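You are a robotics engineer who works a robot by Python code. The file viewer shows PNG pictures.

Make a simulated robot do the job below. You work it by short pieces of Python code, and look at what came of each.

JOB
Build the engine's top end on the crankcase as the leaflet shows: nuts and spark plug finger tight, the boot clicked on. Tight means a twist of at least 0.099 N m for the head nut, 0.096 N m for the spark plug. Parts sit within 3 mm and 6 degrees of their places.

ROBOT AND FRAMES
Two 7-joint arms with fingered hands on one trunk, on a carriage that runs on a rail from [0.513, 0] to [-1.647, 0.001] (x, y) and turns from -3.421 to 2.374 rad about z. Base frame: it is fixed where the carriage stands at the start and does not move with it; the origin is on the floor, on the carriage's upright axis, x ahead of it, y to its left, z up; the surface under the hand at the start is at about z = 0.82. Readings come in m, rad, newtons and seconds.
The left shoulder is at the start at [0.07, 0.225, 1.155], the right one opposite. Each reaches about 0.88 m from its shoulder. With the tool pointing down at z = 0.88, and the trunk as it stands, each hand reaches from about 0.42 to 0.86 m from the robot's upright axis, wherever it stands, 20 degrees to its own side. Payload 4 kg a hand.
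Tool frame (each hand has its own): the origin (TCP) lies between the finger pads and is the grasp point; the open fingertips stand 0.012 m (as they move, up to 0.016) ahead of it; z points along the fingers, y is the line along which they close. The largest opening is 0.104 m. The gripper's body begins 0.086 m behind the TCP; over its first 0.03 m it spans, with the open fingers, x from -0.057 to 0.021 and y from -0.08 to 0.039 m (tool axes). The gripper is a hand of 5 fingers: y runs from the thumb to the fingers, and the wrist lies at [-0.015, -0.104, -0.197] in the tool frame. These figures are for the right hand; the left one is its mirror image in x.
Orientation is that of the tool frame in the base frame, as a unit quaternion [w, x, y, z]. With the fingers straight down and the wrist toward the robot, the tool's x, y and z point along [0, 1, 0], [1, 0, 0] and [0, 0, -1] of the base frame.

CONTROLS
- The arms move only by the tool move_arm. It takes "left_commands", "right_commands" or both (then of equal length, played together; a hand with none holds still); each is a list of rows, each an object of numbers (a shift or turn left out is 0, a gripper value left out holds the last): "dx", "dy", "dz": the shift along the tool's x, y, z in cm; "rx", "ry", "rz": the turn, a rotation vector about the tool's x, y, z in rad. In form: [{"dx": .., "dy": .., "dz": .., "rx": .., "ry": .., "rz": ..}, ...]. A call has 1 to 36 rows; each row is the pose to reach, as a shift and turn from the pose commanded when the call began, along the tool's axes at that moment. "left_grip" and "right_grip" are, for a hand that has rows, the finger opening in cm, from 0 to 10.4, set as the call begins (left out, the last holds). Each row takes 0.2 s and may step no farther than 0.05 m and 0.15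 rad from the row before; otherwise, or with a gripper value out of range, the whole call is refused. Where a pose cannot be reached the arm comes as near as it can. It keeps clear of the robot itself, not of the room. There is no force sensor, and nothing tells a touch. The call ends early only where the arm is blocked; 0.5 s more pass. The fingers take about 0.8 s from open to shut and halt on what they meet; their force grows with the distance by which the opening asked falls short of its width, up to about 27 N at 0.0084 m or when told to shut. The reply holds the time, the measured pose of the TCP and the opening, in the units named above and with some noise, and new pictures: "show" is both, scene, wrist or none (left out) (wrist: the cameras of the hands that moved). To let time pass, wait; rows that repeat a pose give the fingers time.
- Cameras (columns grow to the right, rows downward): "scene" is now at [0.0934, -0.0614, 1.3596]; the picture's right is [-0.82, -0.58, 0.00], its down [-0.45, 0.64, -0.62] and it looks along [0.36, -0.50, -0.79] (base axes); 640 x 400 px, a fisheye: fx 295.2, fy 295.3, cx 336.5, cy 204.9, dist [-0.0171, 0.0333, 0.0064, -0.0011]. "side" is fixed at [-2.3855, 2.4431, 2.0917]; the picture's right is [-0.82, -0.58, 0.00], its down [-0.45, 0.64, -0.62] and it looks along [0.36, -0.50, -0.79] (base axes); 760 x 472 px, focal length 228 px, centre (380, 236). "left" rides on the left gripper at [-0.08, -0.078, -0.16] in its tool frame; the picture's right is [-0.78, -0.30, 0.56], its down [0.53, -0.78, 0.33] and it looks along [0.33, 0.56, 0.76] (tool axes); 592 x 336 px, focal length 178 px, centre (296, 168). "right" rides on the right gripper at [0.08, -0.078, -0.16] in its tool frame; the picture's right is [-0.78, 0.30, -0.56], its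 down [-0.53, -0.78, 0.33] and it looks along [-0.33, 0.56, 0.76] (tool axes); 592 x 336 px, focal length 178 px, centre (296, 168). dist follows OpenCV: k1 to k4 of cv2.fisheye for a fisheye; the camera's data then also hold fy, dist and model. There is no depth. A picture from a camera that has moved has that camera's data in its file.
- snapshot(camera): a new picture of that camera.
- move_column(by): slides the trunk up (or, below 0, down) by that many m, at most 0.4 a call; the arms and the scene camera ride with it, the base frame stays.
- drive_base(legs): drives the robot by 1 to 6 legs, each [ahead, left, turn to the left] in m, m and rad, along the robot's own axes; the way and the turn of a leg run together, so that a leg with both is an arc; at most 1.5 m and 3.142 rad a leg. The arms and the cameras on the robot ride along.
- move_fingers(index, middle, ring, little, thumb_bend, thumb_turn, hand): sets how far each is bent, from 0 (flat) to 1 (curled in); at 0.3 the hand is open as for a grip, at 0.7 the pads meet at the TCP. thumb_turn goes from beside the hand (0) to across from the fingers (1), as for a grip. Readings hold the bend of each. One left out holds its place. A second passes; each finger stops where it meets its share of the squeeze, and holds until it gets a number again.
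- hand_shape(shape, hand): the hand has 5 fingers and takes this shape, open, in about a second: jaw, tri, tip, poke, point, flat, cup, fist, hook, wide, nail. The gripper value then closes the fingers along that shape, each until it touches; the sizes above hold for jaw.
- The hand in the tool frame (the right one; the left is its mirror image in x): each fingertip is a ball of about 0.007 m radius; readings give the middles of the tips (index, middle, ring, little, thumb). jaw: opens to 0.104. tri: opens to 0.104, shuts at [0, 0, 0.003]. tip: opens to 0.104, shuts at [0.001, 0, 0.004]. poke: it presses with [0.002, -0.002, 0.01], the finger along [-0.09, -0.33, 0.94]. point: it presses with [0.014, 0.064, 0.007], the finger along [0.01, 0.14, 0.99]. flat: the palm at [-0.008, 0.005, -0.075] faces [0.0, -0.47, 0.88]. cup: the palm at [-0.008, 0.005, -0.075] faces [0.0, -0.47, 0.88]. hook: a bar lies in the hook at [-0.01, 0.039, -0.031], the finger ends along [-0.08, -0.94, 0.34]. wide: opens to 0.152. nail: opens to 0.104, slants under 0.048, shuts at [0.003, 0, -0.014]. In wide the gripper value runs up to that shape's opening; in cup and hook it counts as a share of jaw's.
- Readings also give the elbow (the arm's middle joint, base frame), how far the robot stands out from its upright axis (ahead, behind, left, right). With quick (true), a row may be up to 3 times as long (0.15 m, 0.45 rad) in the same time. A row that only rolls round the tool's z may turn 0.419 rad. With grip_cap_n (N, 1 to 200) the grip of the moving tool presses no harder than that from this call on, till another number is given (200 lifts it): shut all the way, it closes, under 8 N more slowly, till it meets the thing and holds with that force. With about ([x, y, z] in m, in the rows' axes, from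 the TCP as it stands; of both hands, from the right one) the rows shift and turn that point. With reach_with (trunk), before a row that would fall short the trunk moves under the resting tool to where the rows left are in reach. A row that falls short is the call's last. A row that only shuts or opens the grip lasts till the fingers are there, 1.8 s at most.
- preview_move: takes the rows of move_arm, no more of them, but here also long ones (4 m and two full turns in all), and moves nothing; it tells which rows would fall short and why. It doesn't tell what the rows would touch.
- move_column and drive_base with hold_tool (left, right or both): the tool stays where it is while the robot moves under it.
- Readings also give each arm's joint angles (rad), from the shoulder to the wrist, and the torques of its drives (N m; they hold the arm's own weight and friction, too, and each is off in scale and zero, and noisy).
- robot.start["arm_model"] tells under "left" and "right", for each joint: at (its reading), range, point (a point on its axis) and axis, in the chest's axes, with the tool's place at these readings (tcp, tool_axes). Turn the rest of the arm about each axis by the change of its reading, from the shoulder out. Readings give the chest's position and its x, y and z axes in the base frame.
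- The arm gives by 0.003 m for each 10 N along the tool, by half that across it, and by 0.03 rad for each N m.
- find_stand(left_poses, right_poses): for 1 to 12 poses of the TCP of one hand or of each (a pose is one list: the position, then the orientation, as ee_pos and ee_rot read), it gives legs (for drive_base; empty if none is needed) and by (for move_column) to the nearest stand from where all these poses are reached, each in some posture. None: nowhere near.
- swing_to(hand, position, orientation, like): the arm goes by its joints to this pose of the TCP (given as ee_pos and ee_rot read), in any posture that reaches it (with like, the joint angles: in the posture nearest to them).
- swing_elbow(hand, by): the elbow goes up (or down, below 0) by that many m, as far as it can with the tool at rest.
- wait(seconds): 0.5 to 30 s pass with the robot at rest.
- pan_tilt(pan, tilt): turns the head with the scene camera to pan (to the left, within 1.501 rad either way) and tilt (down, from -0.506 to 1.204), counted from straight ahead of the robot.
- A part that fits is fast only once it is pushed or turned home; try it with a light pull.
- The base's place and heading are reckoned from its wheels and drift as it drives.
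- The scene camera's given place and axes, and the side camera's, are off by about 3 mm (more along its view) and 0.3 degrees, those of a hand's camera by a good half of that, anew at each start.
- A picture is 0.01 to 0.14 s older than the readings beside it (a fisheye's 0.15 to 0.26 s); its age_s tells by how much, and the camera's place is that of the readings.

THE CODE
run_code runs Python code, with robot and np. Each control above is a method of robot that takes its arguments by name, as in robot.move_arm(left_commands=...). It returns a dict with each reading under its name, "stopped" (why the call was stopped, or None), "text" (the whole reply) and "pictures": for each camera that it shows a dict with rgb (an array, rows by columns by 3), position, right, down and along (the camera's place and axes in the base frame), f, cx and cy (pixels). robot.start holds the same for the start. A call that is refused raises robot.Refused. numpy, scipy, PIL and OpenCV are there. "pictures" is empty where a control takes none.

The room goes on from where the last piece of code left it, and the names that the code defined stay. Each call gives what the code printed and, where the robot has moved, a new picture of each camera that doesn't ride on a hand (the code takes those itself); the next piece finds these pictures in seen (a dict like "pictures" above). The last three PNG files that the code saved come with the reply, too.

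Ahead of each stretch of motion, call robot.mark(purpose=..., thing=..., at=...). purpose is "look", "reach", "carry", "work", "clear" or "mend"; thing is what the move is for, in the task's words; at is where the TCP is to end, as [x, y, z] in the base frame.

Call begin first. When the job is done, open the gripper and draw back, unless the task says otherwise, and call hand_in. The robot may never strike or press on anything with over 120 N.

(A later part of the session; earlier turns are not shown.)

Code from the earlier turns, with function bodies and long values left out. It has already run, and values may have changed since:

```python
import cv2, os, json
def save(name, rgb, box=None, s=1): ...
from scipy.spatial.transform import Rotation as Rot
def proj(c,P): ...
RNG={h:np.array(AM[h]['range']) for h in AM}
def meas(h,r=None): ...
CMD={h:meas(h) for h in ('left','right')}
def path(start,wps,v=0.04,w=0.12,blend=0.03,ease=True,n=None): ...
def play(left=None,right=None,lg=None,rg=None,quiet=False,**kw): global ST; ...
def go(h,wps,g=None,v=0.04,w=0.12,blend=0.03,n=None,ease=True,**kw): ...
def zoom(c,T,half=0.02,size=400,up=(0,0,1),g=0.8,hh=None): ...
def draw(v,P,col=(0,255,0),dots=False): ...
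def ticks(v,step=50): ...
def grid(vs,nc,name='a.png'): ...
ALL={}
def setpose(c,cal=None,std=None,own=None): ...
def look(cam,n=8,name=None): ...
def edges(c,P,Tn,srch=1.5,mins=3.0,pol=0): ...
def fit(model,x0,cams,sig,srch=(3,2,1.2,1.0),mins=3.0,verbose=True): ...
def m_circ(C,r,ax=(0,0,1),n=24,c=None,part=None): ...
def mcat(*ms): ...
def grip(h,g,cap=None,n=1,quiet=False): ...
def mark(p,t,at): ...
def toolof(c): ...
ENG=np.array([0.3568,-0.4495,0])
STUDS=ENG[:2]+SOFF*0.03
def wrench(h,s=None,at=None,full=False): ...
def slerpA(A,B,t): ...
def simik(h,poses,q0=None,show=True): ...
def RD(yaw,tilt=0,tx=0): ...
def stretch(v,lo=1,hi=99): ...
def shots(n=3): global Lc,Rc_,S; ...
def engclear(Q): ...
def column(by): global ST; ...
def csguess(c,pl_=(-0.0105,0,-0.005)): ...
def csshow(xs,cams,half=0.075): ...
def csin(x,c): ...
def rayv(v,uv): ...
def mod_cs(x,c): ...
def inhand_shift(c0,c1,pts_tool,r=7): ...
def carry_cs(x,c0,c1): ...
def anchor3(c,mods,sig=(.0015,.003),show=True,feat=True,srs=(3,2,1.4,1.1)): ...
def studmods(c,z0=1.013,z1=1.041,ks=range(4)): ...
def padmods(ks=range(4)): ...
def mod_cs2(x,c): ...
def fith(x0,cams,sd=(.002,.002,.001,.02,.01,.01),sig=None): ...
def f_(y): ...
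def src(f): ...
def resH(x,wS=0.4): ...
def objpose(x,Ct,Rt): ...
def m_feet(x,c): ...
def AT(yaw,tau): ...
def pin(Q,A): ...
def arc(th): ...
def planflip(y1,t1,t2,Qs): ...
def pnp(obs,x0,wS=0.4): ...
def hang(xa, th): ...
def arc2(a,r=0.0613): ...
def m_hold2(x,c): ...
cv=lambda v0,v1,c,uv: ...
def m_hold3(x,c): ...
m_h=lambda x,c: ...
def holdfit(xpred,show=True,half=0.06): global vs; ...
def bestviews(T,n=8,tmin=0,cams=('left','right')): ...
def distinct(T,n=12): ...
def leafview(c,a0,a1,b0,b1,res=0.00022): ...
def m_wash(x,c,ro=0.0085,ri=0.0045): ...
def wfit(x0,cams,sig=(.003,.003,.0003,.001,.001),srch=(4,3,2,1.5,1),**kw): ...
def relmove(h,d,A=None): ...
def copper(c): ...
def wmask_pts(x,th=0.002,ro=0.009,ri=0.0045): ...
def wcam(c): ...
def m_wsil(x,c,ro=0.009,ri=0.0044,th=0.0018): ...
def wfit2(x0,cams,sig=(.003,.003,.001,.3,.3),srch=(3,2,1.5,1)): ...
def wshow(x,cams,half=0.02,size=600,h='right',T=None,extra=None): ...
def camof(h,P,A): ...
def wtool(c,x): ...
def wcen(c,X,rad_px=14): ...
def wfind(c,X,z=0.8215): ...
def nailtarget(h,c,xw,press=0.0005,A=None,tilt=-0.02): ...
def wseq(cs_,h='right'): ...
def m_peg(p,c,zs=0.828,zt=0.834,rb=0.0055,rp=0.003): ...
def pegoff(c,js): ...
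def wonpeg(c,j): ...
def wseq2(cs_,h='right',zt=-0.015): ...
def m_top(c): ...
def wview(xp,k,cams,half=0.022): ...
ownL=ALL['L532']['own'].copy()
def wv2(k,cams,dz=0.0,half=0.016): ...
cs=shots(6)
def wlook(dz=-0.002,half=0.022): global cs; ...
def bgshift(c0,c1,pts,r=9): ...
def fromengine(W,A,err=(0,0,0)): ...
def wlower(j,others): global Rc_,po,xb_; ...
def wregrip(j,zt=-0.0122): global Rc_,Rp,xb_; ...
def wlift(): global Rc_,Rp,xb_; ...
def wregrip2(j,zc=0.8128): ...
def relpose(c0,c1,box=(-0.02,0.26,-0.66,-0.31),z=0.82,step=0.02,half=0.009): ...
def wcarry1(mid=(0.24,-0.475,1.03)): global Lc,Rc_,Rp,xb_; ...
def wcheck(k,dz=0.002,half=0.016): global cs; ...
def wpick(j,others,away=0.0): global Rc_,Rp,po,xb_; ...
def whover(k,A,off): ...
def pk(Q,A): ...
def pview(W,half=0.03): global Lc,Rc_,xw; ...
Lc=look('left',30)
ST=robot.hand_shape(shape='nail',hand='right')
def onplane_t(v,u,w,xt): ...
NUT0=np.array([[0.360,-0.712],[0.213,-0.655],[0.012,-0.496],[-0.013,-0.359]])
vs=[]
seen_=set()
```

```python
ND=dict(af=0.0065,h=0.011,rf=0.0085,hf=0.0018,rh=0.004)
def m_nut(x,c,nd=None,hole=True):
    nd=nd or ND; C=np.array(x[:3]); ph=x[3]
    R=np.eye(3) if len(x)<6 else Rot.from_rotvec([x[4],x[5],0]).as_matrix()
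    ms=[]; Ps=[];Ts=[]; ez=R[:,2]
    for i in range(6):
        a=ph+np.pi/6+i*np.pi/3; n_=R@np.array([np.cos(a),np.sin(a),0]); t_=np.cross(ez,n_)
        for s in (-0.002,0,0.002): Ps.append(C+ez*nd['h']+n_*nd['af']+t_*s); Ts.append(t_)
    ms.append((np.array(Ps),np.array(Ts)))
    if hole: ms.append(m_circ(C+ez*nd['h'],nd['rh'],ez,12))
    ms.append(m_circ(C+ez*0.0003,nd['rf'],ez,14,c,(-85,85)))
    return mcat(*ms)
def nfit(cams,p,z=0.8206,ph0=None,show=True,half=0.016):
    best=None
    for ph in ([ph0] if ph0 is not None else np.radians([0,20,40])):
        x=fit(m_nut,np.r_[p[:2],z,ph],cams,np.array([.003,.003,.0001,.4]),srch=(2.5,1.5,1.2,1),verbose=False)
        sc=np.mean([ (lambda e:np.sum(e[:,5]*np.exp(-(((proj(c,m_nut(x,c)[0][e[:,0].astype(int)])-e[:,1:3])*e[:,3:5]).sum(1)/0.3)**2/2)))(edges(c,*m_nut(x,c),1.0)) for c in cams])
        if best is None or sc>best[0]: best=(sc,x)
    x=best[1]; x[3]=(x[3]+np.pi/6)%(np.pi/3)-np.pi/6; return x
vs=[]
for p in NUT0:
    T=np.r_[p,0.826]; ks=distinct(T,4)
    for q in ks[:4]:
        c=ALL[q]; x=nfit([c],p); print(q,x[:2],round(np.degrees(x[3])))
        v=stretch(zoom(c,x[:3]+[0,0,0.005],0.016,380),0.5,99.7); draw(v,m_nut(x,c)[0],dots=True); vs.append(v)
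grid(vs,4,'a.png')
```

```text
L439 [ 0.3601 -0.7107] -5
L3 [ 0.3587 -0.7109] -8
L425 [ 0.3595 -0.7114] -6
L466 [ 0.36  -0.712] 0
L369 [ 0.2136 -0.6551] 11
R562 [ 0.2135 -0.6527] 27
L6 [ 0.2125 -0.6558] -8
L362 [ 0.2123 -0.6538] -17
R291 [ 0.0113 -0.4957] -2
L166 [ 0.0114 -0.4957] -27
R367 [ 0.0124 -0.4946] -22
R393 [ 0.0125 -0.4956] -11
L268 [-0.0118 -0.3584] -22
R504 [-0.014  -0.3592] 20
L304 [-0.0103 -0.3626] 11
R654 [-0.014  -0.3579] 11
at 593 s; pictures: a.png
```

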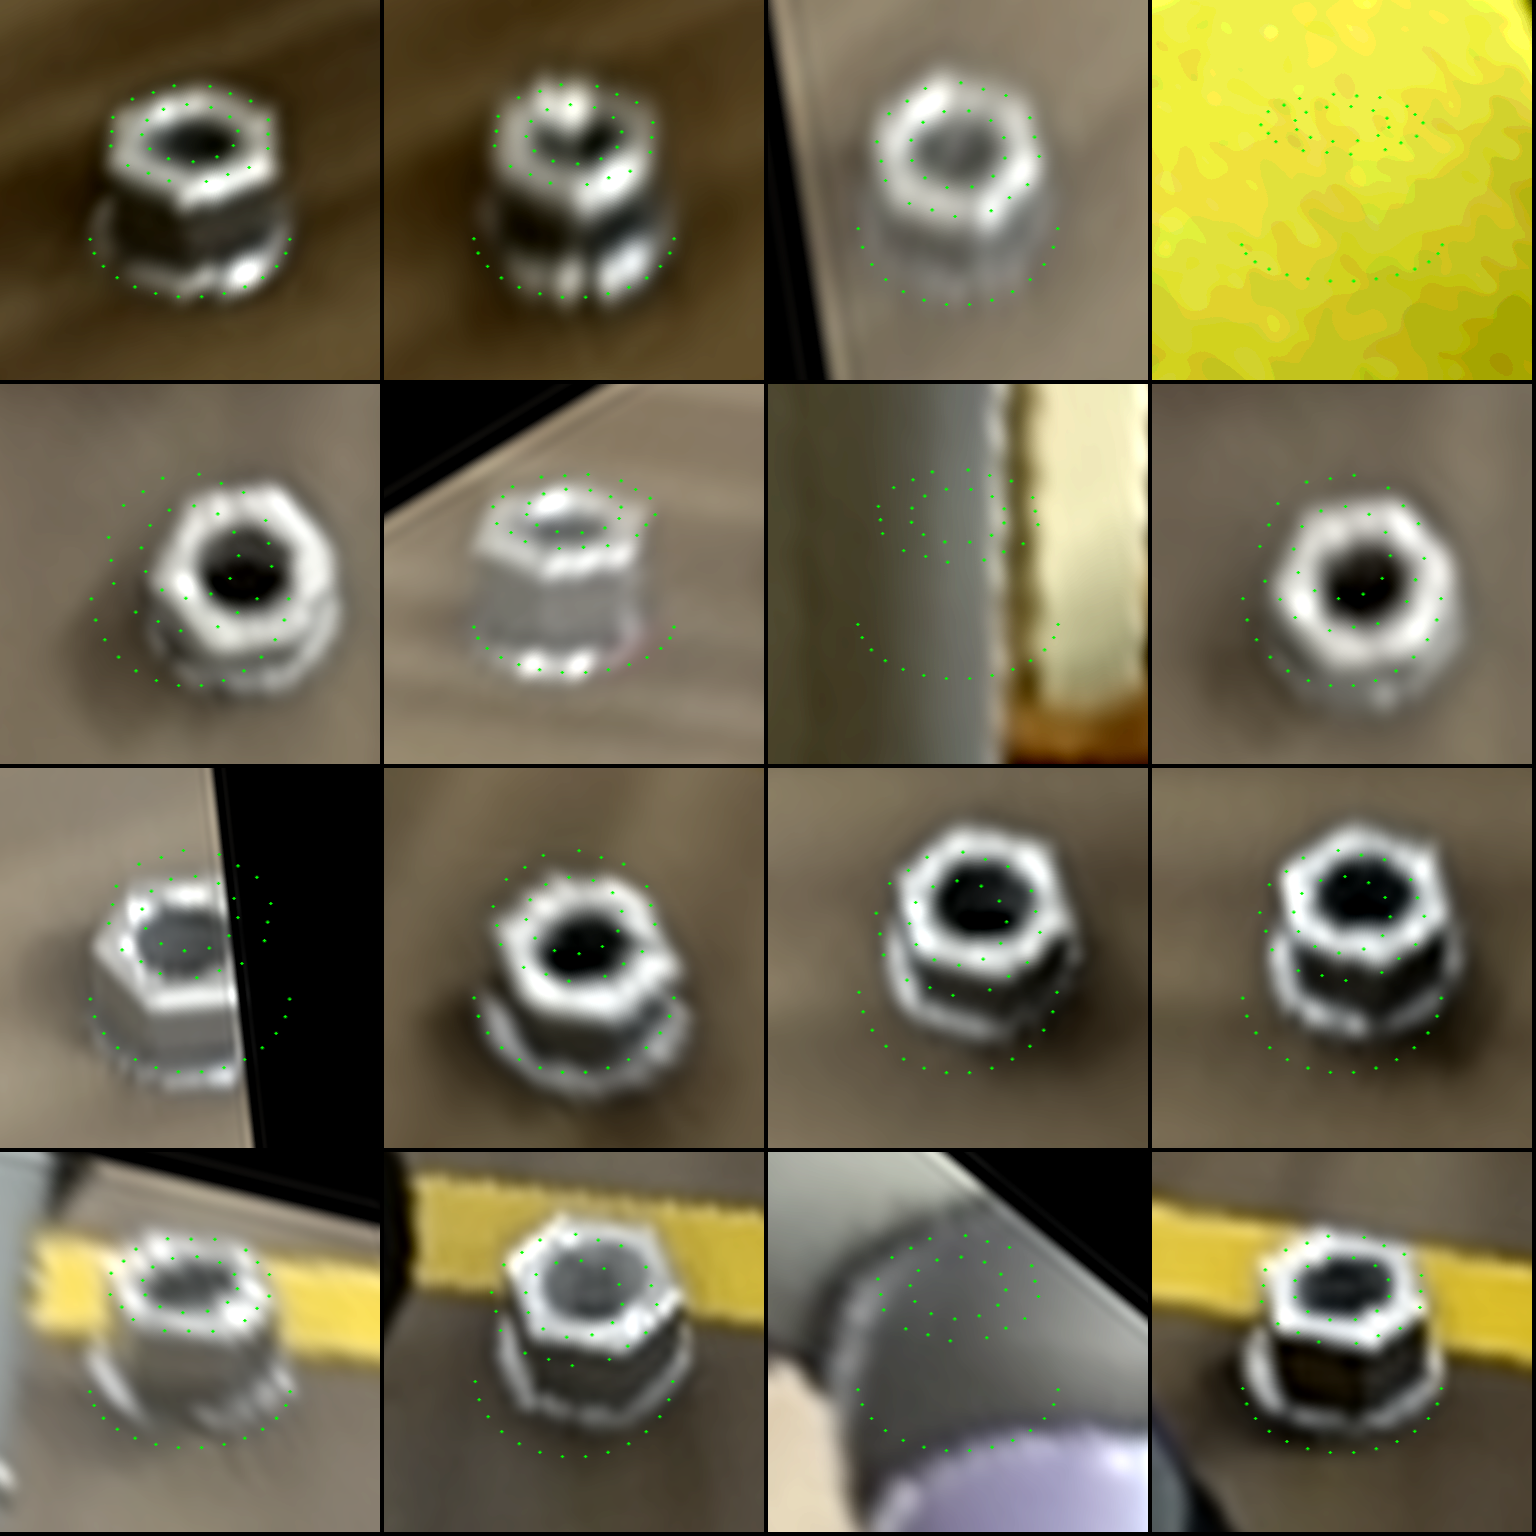

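```python
ND.update(h=0.0105,rf=0.0083)
def ntop(c,p,z=0.8311,srch=0.005,vis=None):
    res=0.0002; R=0.011+srch; n=int(R/res); g=np.arange(-n,n+1)*res
    X,Y=np.meshgrid(g+p[0],g+p[1]); uv=proj(c,np.dstack([X,Y,np.full_like(X,z)])).astype(np.float32)
    im=cv2.remap(np.asarray(c['rgb'],np.float32),uv[...,0],uv[...,1],cv2.INTER_CUBIC); im=np.clip(im.min(2),0,np.percentile(im.min(2),93))
    m=int(0.0095/res); gg=np.arange(-m,m+1)*res; rr=np.hypot(*np.meshgrid(gg,gg))
    a=(rr>0.0043)&(rr<0.0063); b=rr<0.0032; o=(rr>0.008)&(rr<0.0095)
    K=(a/a.sum()-0.55*b/b.sum()-0.45*o/o.sum()).astype(np.float32)
    sc=cv2.filter2D(im,-1,K); sc[np.hypot(X-p[0],Y-p[1])>srch]=-1e9; iy,ix=np.unravel_index(sc.argmax(),sc.shape); C=np.array([X[iy,ix],Y[iy,ix],z])
    t=np.linspace(0,2*np.pi,120,endpoint=False); b6=0
    for r_ in (0.0068,0.0072,0.0076):
        uv=proj(c,C+r_*np.c_[np.cos(t),np.sin(t),0*t]).astype(np.float32)
        pr_=cv2.remap(np.asarray(c['rgb'],np.float32),uv[None,:,0],uv[None,:,1],cv2.INTER_CUBIC)[0].min(1); pr_=np.clip(pr_,0,np.percentile(pr_,85)); b6+=(pr_*np.exp(6j*t)).mean()
    return np.r_[C[:2],z-ND['h'],np.angle(b6)/6]
vs=[]
for p in NUT0:
    T=np.r_[p,0.826]; ks=distinct(T,4)
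    for q in ks[:4]:
        c=ALL[q]; x=ntop(c,p); print(q,x[:2],round(np.degrees(x[3])))
        v=stretch(zoom(c,x[:3]+[0,0,0.005],0.016,300),0.5,99.7); draw(v,m_nut(x,c)[0],dots=True); vs.append(v)
grid(vs,4,'a.png')
```

```text
L439 [ 0.36   -0.7096] -6
L3 [ 0.3588 -0.7102] 0
L425 [ 0.3594 -0.7112] -3
L466 [ 0.3582 -0.7166] -2
L369 [ 0.2146 -0.6504] -17
R562 [ 0.2134 -0.6502] -16
L6 [ 0.2112 -0.6504] 16
L362 [ 0.2148 -0.6516] -16
R291 [ 0.0134 -0.4936] -17
L166 [ 0.0138 -0.4936] -17
R367 [ 0.0144 -0.4922] -18
R393 [ 0.0142 -0.493 ] -18
L268 [-0.0124 -0.3584] 27
R504 [-0.0162 -0.3578] 26
L304 [-0.0092 -0.356 ] 21
R654 [-0.0148 -0.358 ] 27
at 593 s; pictures: a.png
```

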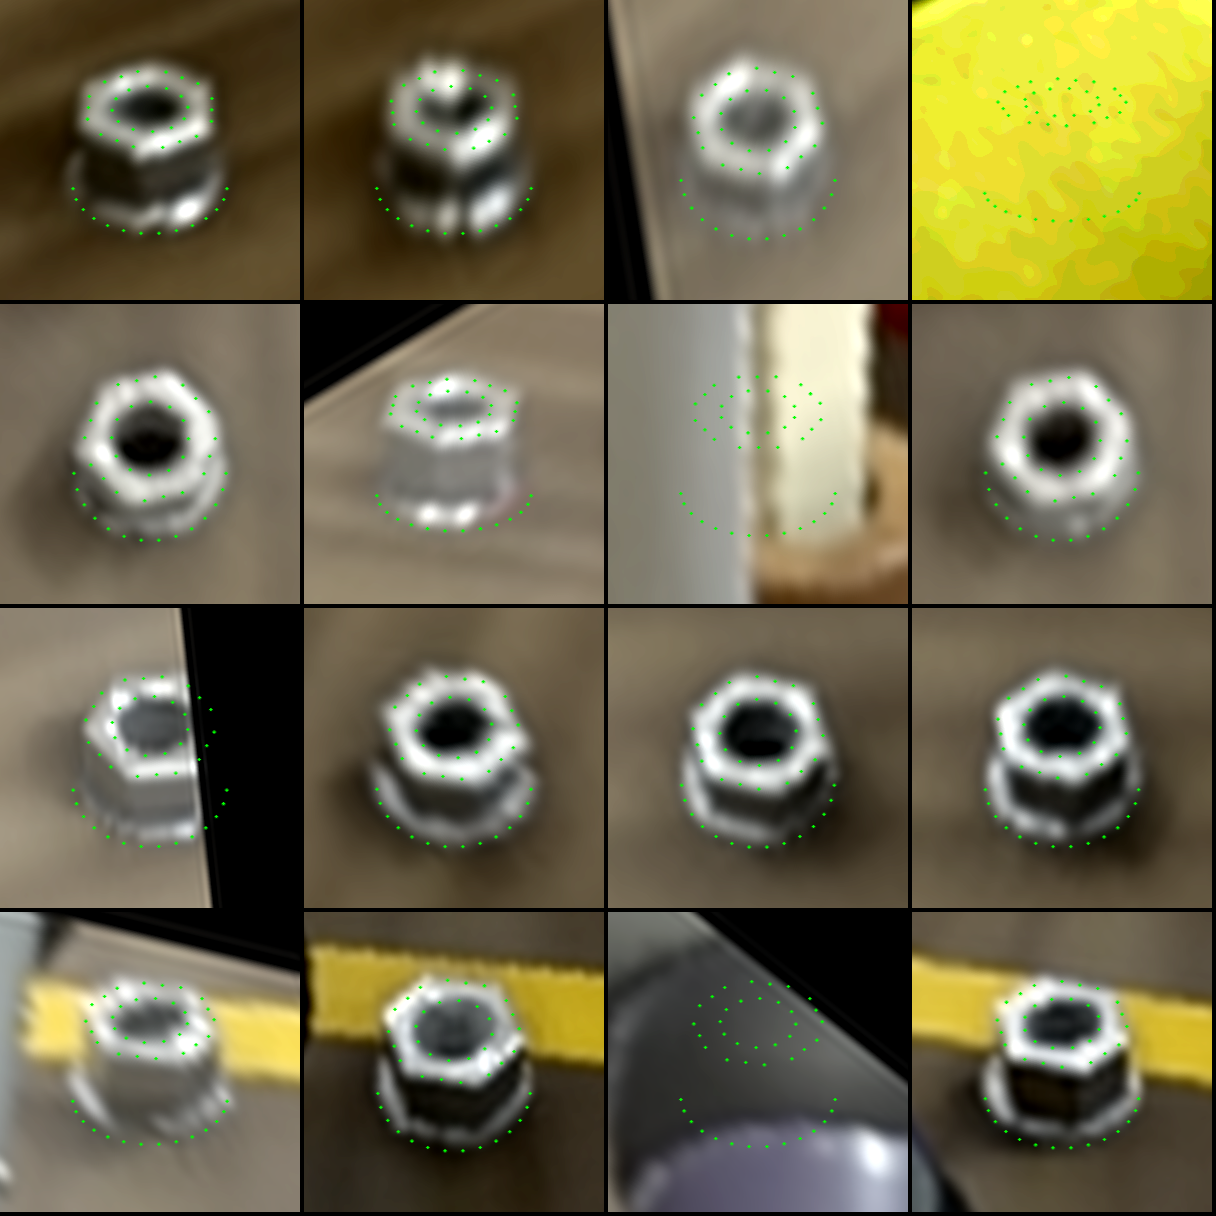

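```python
ND.update(h=0.0102,rf=0.0081)
NUT=np.array([[0.3595,-0.7105,-4],[0.2143,-0.6508,-16],[0.0138,-0.4933,-17],[-0.014,-0.358,27]])
P0,Ac=CMD['right']; An=RD(-17); Hn=np.r_[NUT[2,:2],0.878]
pr=path(CMD['right'],[(P0+[0,0,0.025],Ac),(np.array([0.25,-0.45,1.065]),slerpA(Ac,An,0.3)),(Hn+[0.03,0.005,0.06],An),(Hn,An)],0.045,0.135,0.03); print(len(pr))
o=simik('right',pr)
p2=path((np.r_[NUT[2,:2],0.831],An),[(np.r_[NUT[2,:2],0.87],An),(np.array([0.20,-0.44,1.06]),RD(45)),(np.r_[STUDS[2],1.075],RD(90))],0.045,0.135,0.03); print(len(p2))
o2=simik('right',p2,q0=o[-1,:7])
print(RNG if isinstance(RNG,dict) else RNG)
```

```text
13
[[ 1.0504  0.1117 -1.5664  1.928   0.3634 -1.7637  1.6065  0.0406 -0.375   1.2075]
 [ 1.0829  0.2418 -1.5512  2.0363  0.404  -1.6913  1.5245 -0.0033 -0.3775  1.2199]
 [ 1.109   0.4117 -1.5464  2.1321  0.4448 -1.5559  1.4111 -0.0594 -0.3699  1.2345]
 [ 1.133   0.5831 -1.5442  2.1942  0.4977 -1.3915  1.2755 -0.1128 -0.3529  1.252 ]
 [ 1.1415  0.7338 -1.5638  2.2043  0.5453 -1.1934  1.1152 -0.1561 -0.329   1.266 ]
 [ 1.1443  0.8531 -1.6041  2.1692  0.6047 -0.9821  0.9275 -0.1871 -0.3054  1.2772]
 [ 1.1659  0.9453 -1.6635  2.1071  0.7155 -0.7808  0.6986 -0.2089 -0.2863  1.29  ]
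 [ 1.2154  1.0066 -1.7545  2.0216  0.9058 -0.6009  0.4018 -0.2222 -0.2744  1.3041]
 [ 1.2886  1.0351 -1.8764  1.9162  1.2235 -0.4613 -0.0135 -0.2281 -0.2707  1.3178]
 [ 1.2963  1.0464 -1.9192  1.7933  1.657  -0.4356 -0.5684 -0.2305 -0.2677  1.3194]
 [ 1.198   1.0471 -1.8387  1.6624  1.9206 -0.5078 -0.9705 -0.2306 -0.262   1.3036]
 [ 1.0891  1.0208 -1.7758  1.5339  2.048  -0.5288 -1.1864 -0.2255 -0.2602  1.2828]
 [ 1.0327  1.0012 -1.7429  1.4651  2.1025 -0.5354 -1.2781 -0.2216 -0.2596  1.2711]] [ 1.0327  1.0012 -1.7429  1.4651  2.1025 -0.5354 -1.2781 -0.2216 -0.2596  1.2711]
16
[[ 0.971   0.9574 -1.716   1.3898  2.1435 -0.5268 -1.3542 -0.2124 -0.2626  1.2545]
 [ 1.1116  0.9714 -1.7597  1.539   2.05   -0.6587 -1.3073 -0.215  -0.2742  1.2809]
 [ 1.2171  0.9152 -1.7632  1.6264  2.0138 -0.828  -1.3348 -0.2021 -0.2967  1.2958]
 [ 1.3098  0.8208 -1.7485  1.6772  2.0208 -0.998  -1.3781 -0.1788 -0.325   1.3096]
 [ 1.3914  0.6919 -1.7208  1.6886  2.0597 -1.1633 -1.4349 -0.1439 -0.3563  1.3246]
 [ 1.4198  0.5234 -1.7054  1.6173  2.0892 -1.3016 -1.5511 -0.0938 -0.3855  1.3281]
 [ 1.4288  0.3401 -1.7022  1.5052  2.0999 -1.4325 -1.6965 -0.035  -0.4062  1.3276]
 [ 1.4381  0.151  -1.7045  1.3721  2.0974 -1.5651 -1.8576  0.0286 -0.4161  1.329 ]] [ 1.4405  0.103  -1.7062  1.3354  2.0943 -1.5983 -1.9011  0.045  -0.4167  1.3296]
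{'left': array([[-1.1519,  2.9671],
       [-0.4014,  2.5656],
       [-2.5656,  2.5656],
       [ 0.0349,  2.5133],
       [-2.8623,  2.8623],
       [-2.0071,  2.0071],
       [-3.002 ,  3.002 ]]), 'right': array([[-1.1519,  2.9671],
       [-0.4014,  2.5656],
       [-2.5656,  2.5656],
       [ 0.0349,  2.5133],
       [-2.8623,  2.8623],
       [-2.0071,  2.0071],
       [-3.002 ,  3.002 ]])}
at 593 s; pictures: none, as the robot has not moved
```

```python
mark('reach','head nut',np.r_[NUT[2,:2],0.8312])
r=play(right=pr)
if not r['stopped']:
    ST=robot.hand_shape(shape='tri',hand='right'); print(ST['stopped'],ST['right_fingertips'],meas('right')[0]-CMD['right'][0])
    r=go('right',[(np.r_[NUT[2,:2],0.848],An)],g=3.0,n=5)
Rc_=look('right',8); xn=ntop(Rc_,NUT[2,:2],0.8308); P,A=toolof(Rc_); print(xn,np.degrees(xn[3]),(A.T@(xn[:3]-P)*1000).round(1)); F0r=wrench('right',full=True); print(F0r)
v=stretch(zoom(Rc_,xn[:3]+[0,0,0.012],0.045,700),0.5,99.7); draw(v,m_nut(xn,Rc_)[0],dots=True); save('a.png',v['rgb'])
```

```text
t 597.1 stopped: None
  right [ 0.0151 -0.4939  0.8775] err [ 1.3 -0.6 -0.5] [-0.1  0.1  0. ] gap 0.0264 F [-0.3  0.5  0.9] q [1.02, 1.0, -1.74, 1.46, 2.1, -0.53, -1.27]
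None [[0.0075, 0.0573, 0.0028], [-0.0088, 0.0551, 0.0039], [-0.0244, -0.0076, -0.0549], [-0.0356, -0.0082, -0.0619], [0.0002, -0.058, 0.0018]] [ 0.0015 -0.0007 -0.0005]
t 599.7 stopped: None
  right [ 0.0138 -0.4937  0.8472] err [ 0.  -0.4 -0.8] [-0.1  0.1  0. ] gap 0.0331 F [-0.5  0.5  0.9] q [0.94, 0.94, -1.69, 1.36, 2.14, -0.53, -1.36]
[ 0.0136 -0.4961  0.8206 -0.2288] -13.11139484680013 [-0.4  1.2 27.3]
[ 0.1785  3.1427  3.0629 -0.5034  0.5548 -0.356 ]
at 600 s; pictures: scene, side, a.png
```

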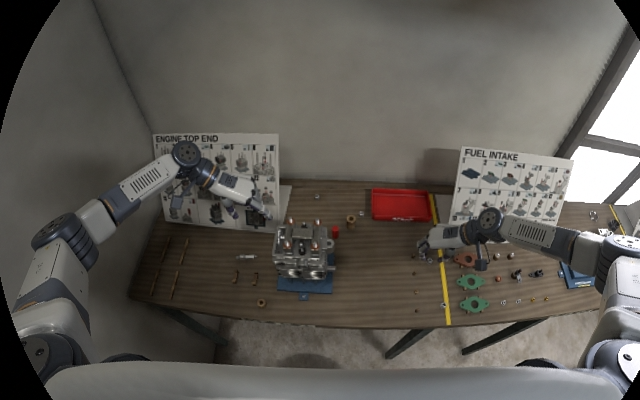

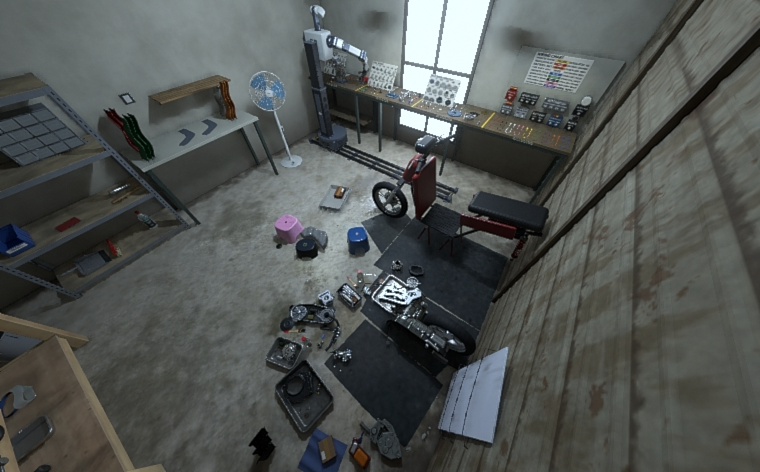

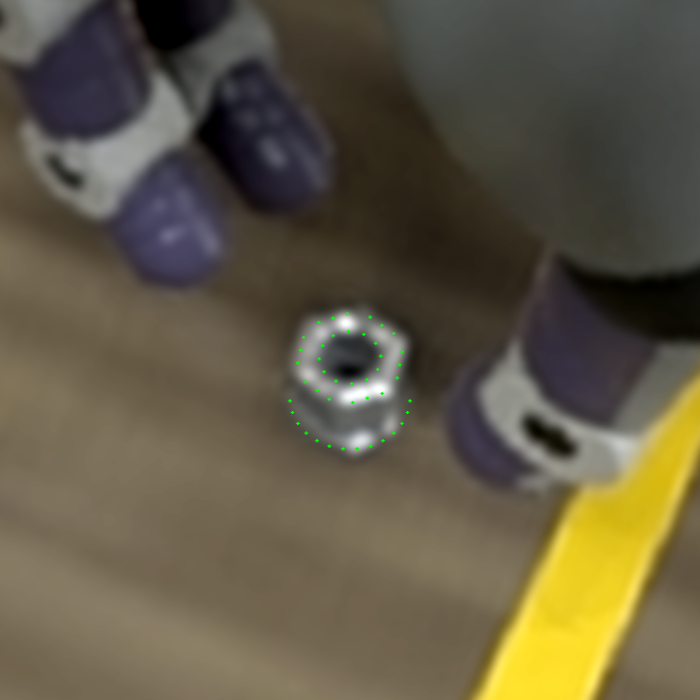

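```python
PNT=np.array([-0.0004,0.002,0.0107])
P0,Ac=CMD['right']; An=RD(-15); G=P0+(xn[:3]-An@PNT-P)
r=go('right',[(G,An)],n=3); print(wrench('right'))
r=grip('right',0,cap=6)
Rc_=look('right',8); P,A=toolof(Rc_); xn=ntop(Rc_,(P+A@PNT)[:2],0.8308,0.004); print(xn,np.degrees(xn[3]),(A.T@(xn[:3]-P)*1000).round(1))
v=stretch(zoom(Rc_,xn[:3]+[0,0,0.008],0.025,700),0.5,99.7); draw(v,m_nut(xn,Rc_)[0],dots=True); save('a.png',v['rgb'])
```

```text
t 600.7 stopped: None
  right [ 0.0131 -0.4944  0.8316] err [ 0.1 -1.3  0.2] [-0.1  0.1 -0.3] gap 0.0307 F [ 0.3 -0.4 -4.3] q [0.9, 0.91, -1.65, 1.29, 2.17, -0.57, -1.45]
[ 0.3015 -0.3832 -4.312 ]
t 601.4 stopped: None
  right [ 0.0126 -0.4948  0.833 ] err [-0.4 -1.7  1.6] [ 0.1  0.2 -0.3] gap 0.0135 F [ 1.7 -0.6 -6. ] q [0.9, 0.91, -1.65, 1.29, 2.16, -0.57, -1.44]
   tips [[0.0093, 0.0133, 0.0033], [-0.0095, 0.0117, 0.0043], [-0.0254, -0.0072, -0.0553], [-0.0362, -0.0075, -0.0613], [0.0001, -0.0189, 0.0049]]
[ 0.0089 -0.4952  0.8206 -0.2576] -14.758372291277654 [-0.4 -0.9 13.4]
at 602 s; pictures: scene, side, a.png
```

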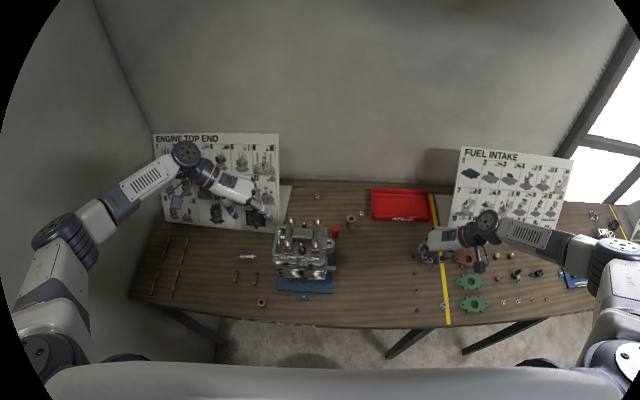

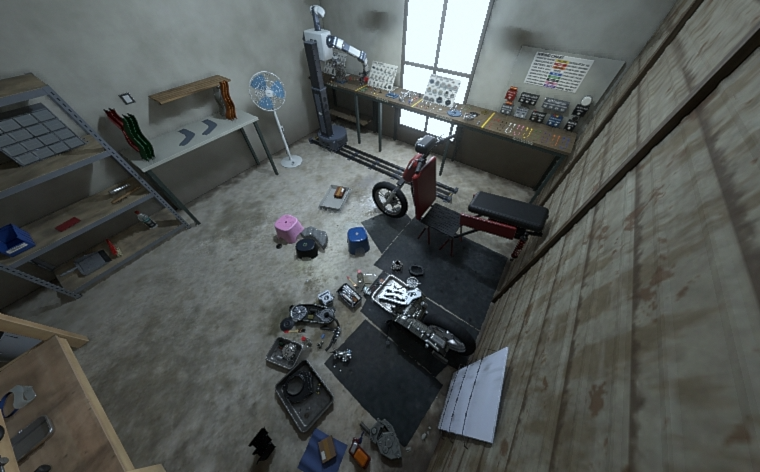

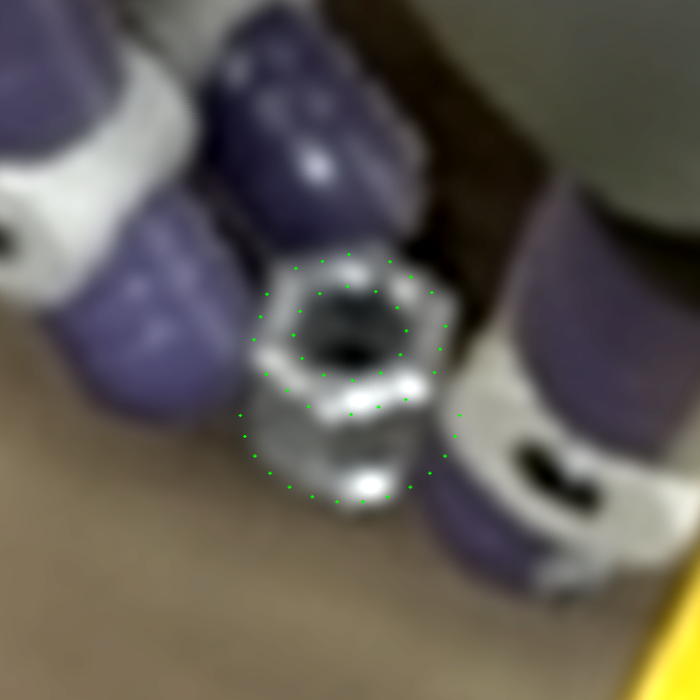

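```python
def nview(cs_,pn=None,half=0.022,size=560,fitit=True):
    vs=[]; out=None
    for c in cs_:
        P,A=toolof(c); X=P+A@(PNT if pn is None else pn); x=ntop(c,X[:2],X[2]+ND['h'],0.004)
        v=stretch(zoom(c,X+[0,0,0.006],half,size),0.5,99.7); ticks(v,40)
        if fitit: draw(v,m_nut(x,c)[0],dots=True)
        yaw=np.degrees(np.arctan2(A[1,1],A[0,1])); out=A.T@(x[:3]-P)
        print(c['name'],round(c['st']['t'],1),'nut in tool',(out*1000).round(1),'hex-yaw',round((np.degrees(x[3])-yaw+30)%60-30),'tips',(np.array(c['st']['right_fingertips'])[[0,1,4]]*1000).round(1).tolist()); vs.append(v)
    grid(vs,len(vs),'a.png'); return out
Rp=Rc_; P0,Ac=CMD['right']; mark('carry','head nut',np.r_[STUDS[2],1.06])
r=play(right=[(P0+[0,0,0.003],Ac),(P0+[0,0,0.008],Ac),(P0+[0,0,0.02],Ac)])
Rc_=look('right',8); pn=nview([Rp,Rc_],np.array([-0.0004,-0.0005,0.0128]))
```

```text
t 602.8 stopped: None
  right [ 0.0117 -0.4938  0.8516] err [-1.3 -0.7  0.2] [-0.1  0.1 -0.2] gap 0.0015 F [0.1 0.3 0.1] q [0.97, 0.95, -1.7, 1.37, 2.16, -0.56, -1.4]
R674 601.4 nut in tool [ 0.  -1.2 12.8] hex-yaw 1 tips [[9.3, 13.3, 3.3], [-9.5, 11.7, 4.3], [0.1, -18.9, 4.9]]
R675 602.8 nut in tool [-1.4 -1.9 12.8] hex-yaw 18 tips [[8.8, 6.1, 4.4], [-9.0, 7.8, 4.1], [0.8, -14.2, 3.8]]
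at 603 s; pictures: scene, side, a.png
```

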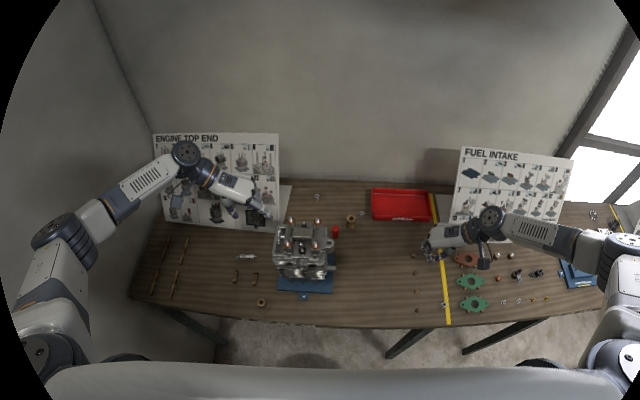

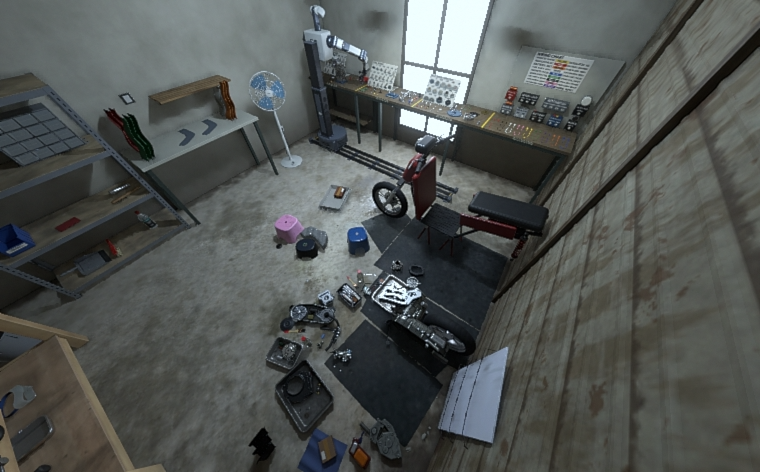

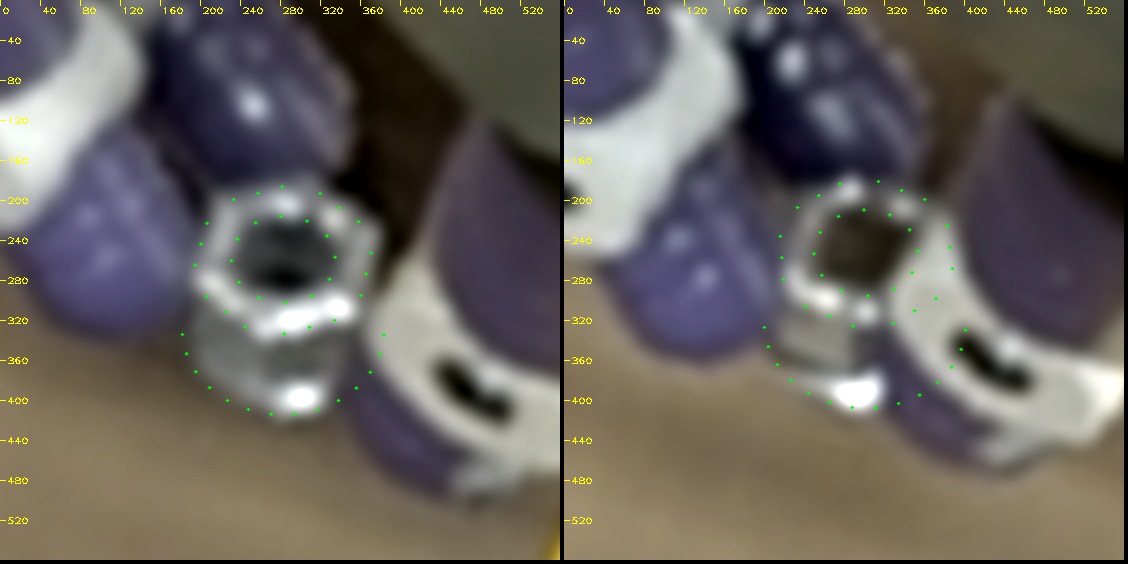

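```python
def ncheck(k,z=1.048,half=0.02):
    global cs
    cs=shots(8); Lc['own']=ownL.copy(); setpose(Lc); print((np.array(ST['right_fingertips'])[[0,1,4]]*1000).round(1).tolist())
    return wv2(k,(Rc_,Lc),z-1.044,half)
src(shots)
k=2; PN=np.array([-0.001,-0.0017,0.0128]); A9=RD(90); tg=np.r_[STUDS[k],1.0485]-A9@PN
P0,Ac=CMD['right']
pr=path(CMD['right'],[(P0+[0.01,0,0.04],RD(-5)),(np.array([0.21,-0.44,1.07]),RD(52)),(tg+[-0.012,0,0.022],A9),(tg,A9)],0.042,0.14,0.025); print(len(pr))
mark('carry','head nut',tg)
r=play(right=pr); vs=ncheck(k,1.05)
```

```text
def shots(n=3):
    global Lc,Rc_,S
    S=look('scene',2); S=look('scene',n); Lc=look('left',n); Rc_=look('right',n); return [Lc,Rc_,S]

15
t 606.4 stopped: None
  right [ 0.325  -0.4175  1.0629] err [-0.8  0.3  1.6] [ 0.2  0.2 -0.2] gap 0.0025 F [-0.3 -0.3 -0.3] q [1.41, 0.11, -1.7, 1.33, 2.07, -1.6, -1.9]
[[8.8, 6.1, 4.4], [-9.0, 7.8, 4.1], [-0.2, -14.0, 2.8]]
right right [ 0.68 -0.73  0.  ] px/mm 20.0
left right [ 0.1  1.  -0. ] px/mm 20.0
at 606 s; pictures: scene, side, a.png
```

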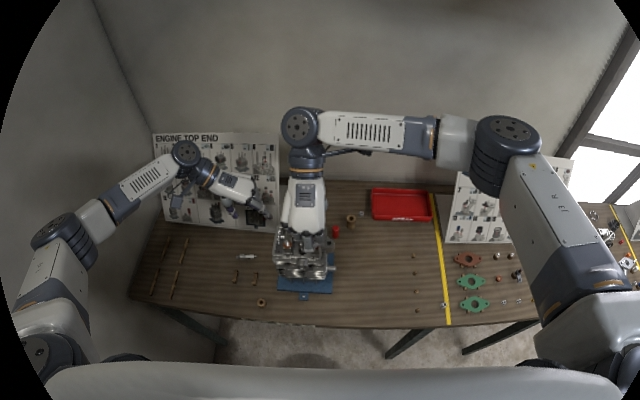

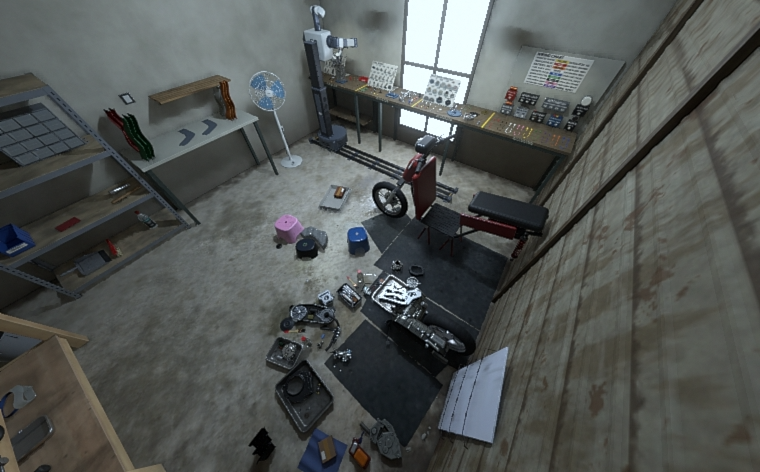

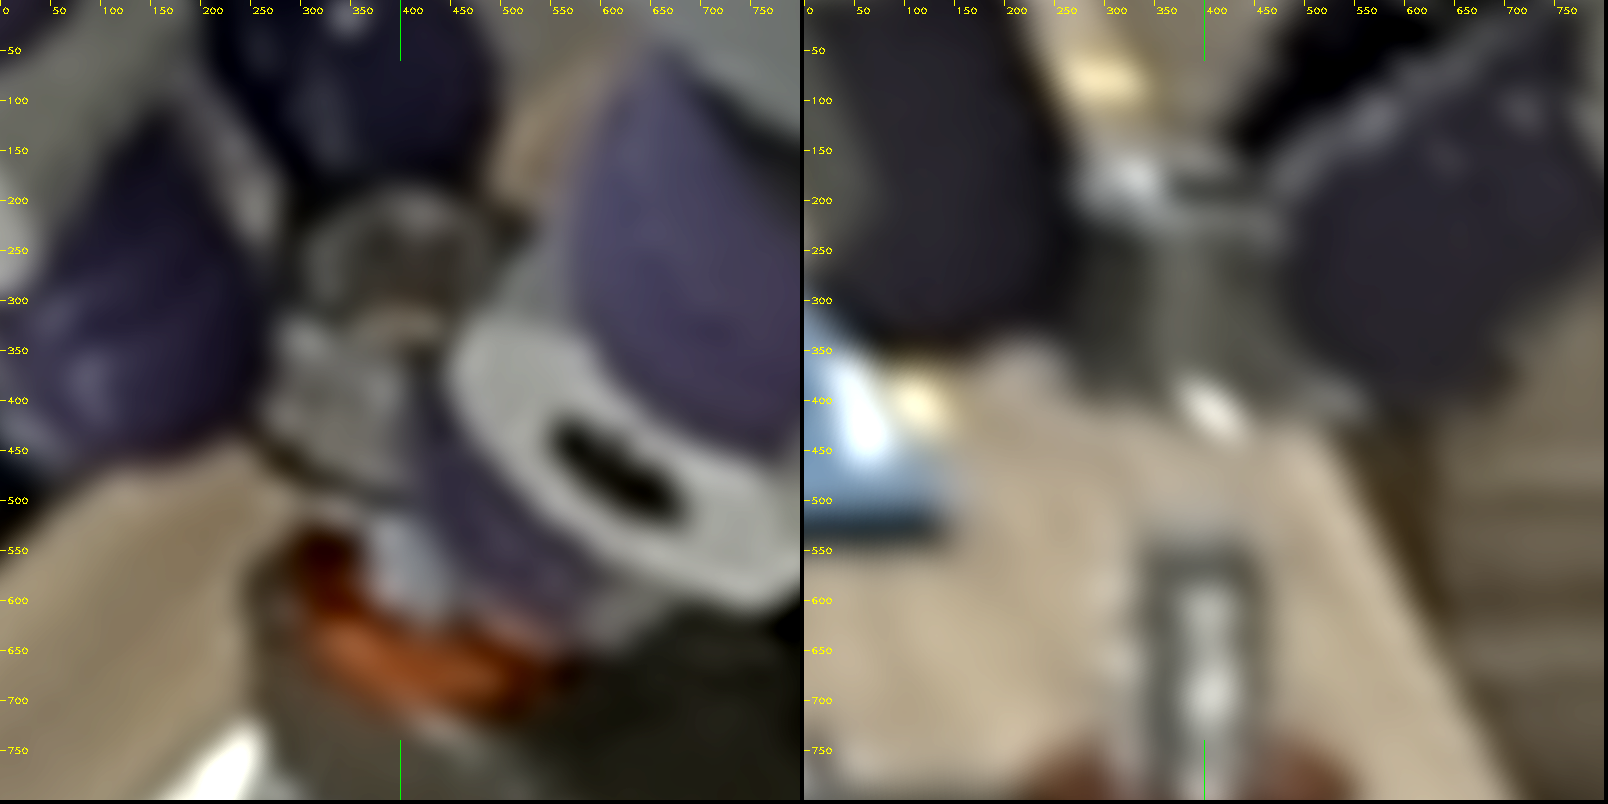

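```python
def m_wash(c,ks=range(4)):
    return [m_circ(np.r_[STUDS[q],1.0298],0.009,(0,0,1),14,c,(-100,100)) for q in ks]
anchor3(Rc_,m_top(Rc_)+m_wash(Rc_))
xn=ntop(Rc_,STUDS[k],1.0605,0.004); print((xn[:2]-STUDS[k])*1000,np.degrees(xn[3]))
v=stretch(zoom(Rc_,np.r_[ENG[:2],1.04]+[-0.012,0.012,0],0.06,900),0.5,99.7); draw(v,Rc_['SP'],dots=True); draw(v,m_nut(xn,Rc_)[0],(255,255,0),dots=True)
v2=stretch(zoom(Lc,np.r_[STUDS[k],1.05],0.03,900),0.5,99.7); draw(v2,m_nut(xn,Lc)[0],(255,255,0),dots=True); draw(v2,mcat(*m_wash(Lc,[k]),*studmods(Lc,1.031,1.0445))[0],dots=True)
grid([v,v2],2,'a.png')
```

```text
anchor R679 0 162 [-1.3  0.4 -2.1  0.3  2.1 12.6]
[-3.8 -1.2] 3.9283600946632053
at 606 s; pictures: a.png
```

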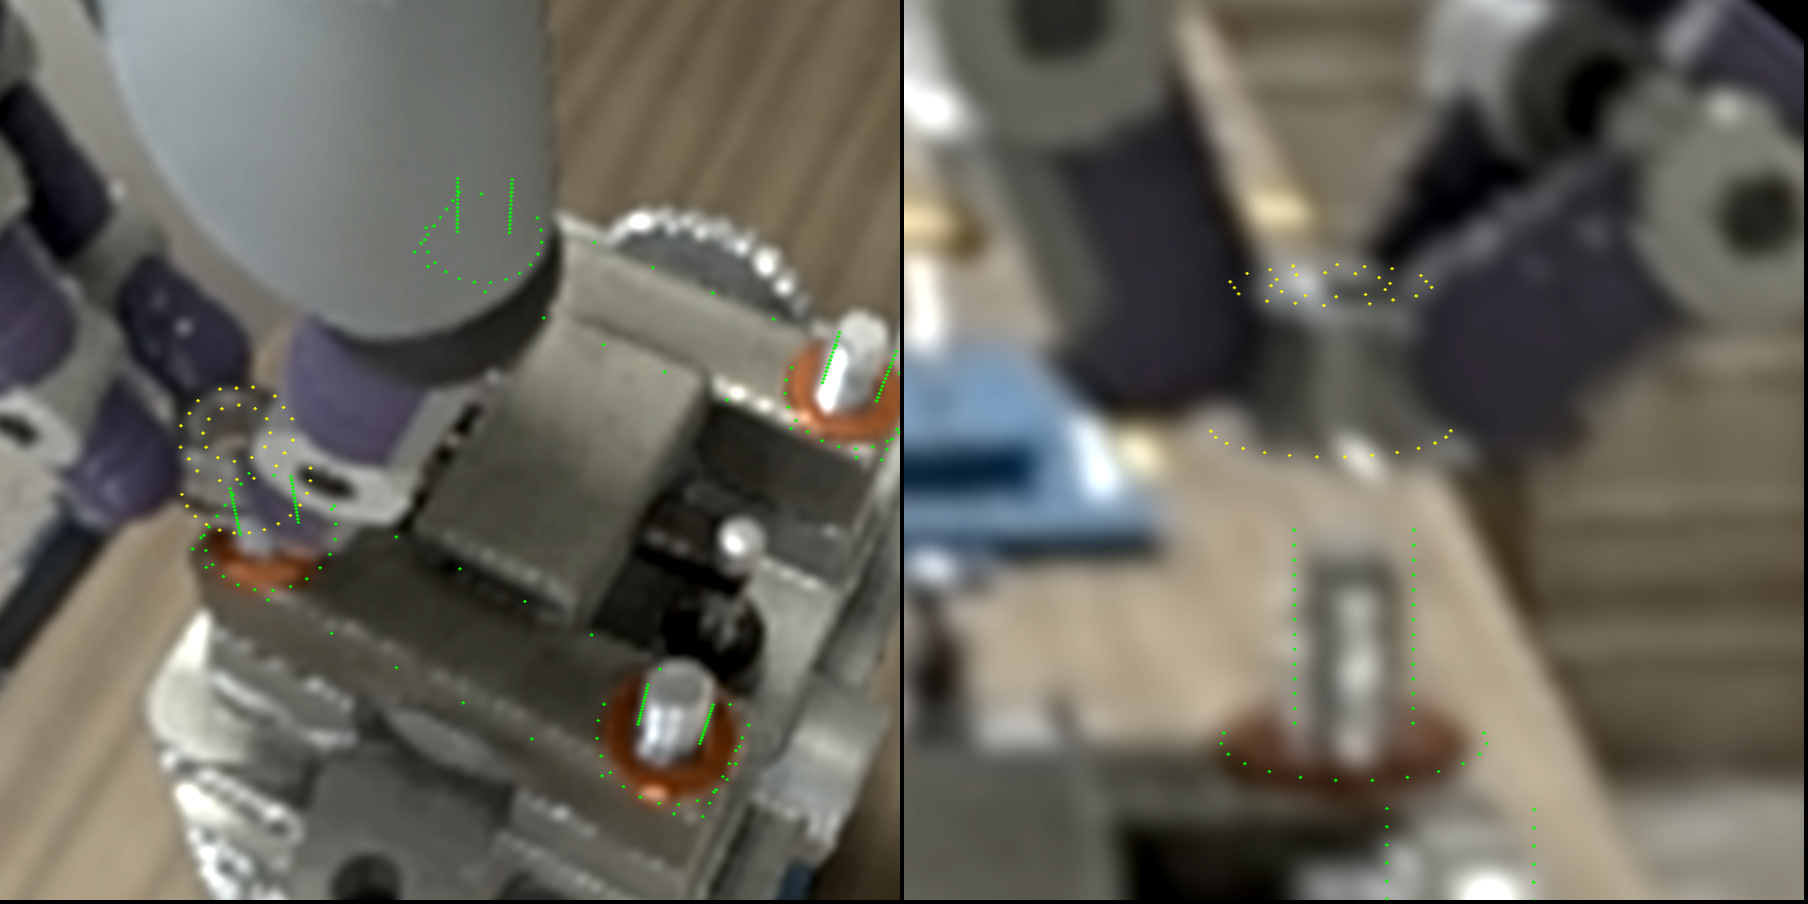

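```python
P0,Ac=CMD['right']
r=play(right=[(P0+[0.002,-0.0002,-0.0025],Ac),(P0+[0.002,-0.0002,-0.005],Ac)]); F0r=wrench('right',full=True); vs=ncheck(k,1.046)
```

```text
t 607.1 stopped: None
  right [ 0.3268 -0.4176  1.0577] err [-1.   0.4  1.4] [ 0.2  0.2 -0.3] gap 0.0028 F [ 0.1 -0.1 -1. ] q [1.4, 0.1, -1.7, 1.31, 2.06, -1.6, -1.91]
[[8.8, 6.1, 4.4], [-8.0, 6.5, 4.3], [0.3, -14.4, 3.2]]
right right [ 0.69 -0.73  0.  ] px/mm 20.0
left right [ 0.1  1.  -0. ] px/mm 20.0
at 607 s; pictures: scene, side, a.png
```

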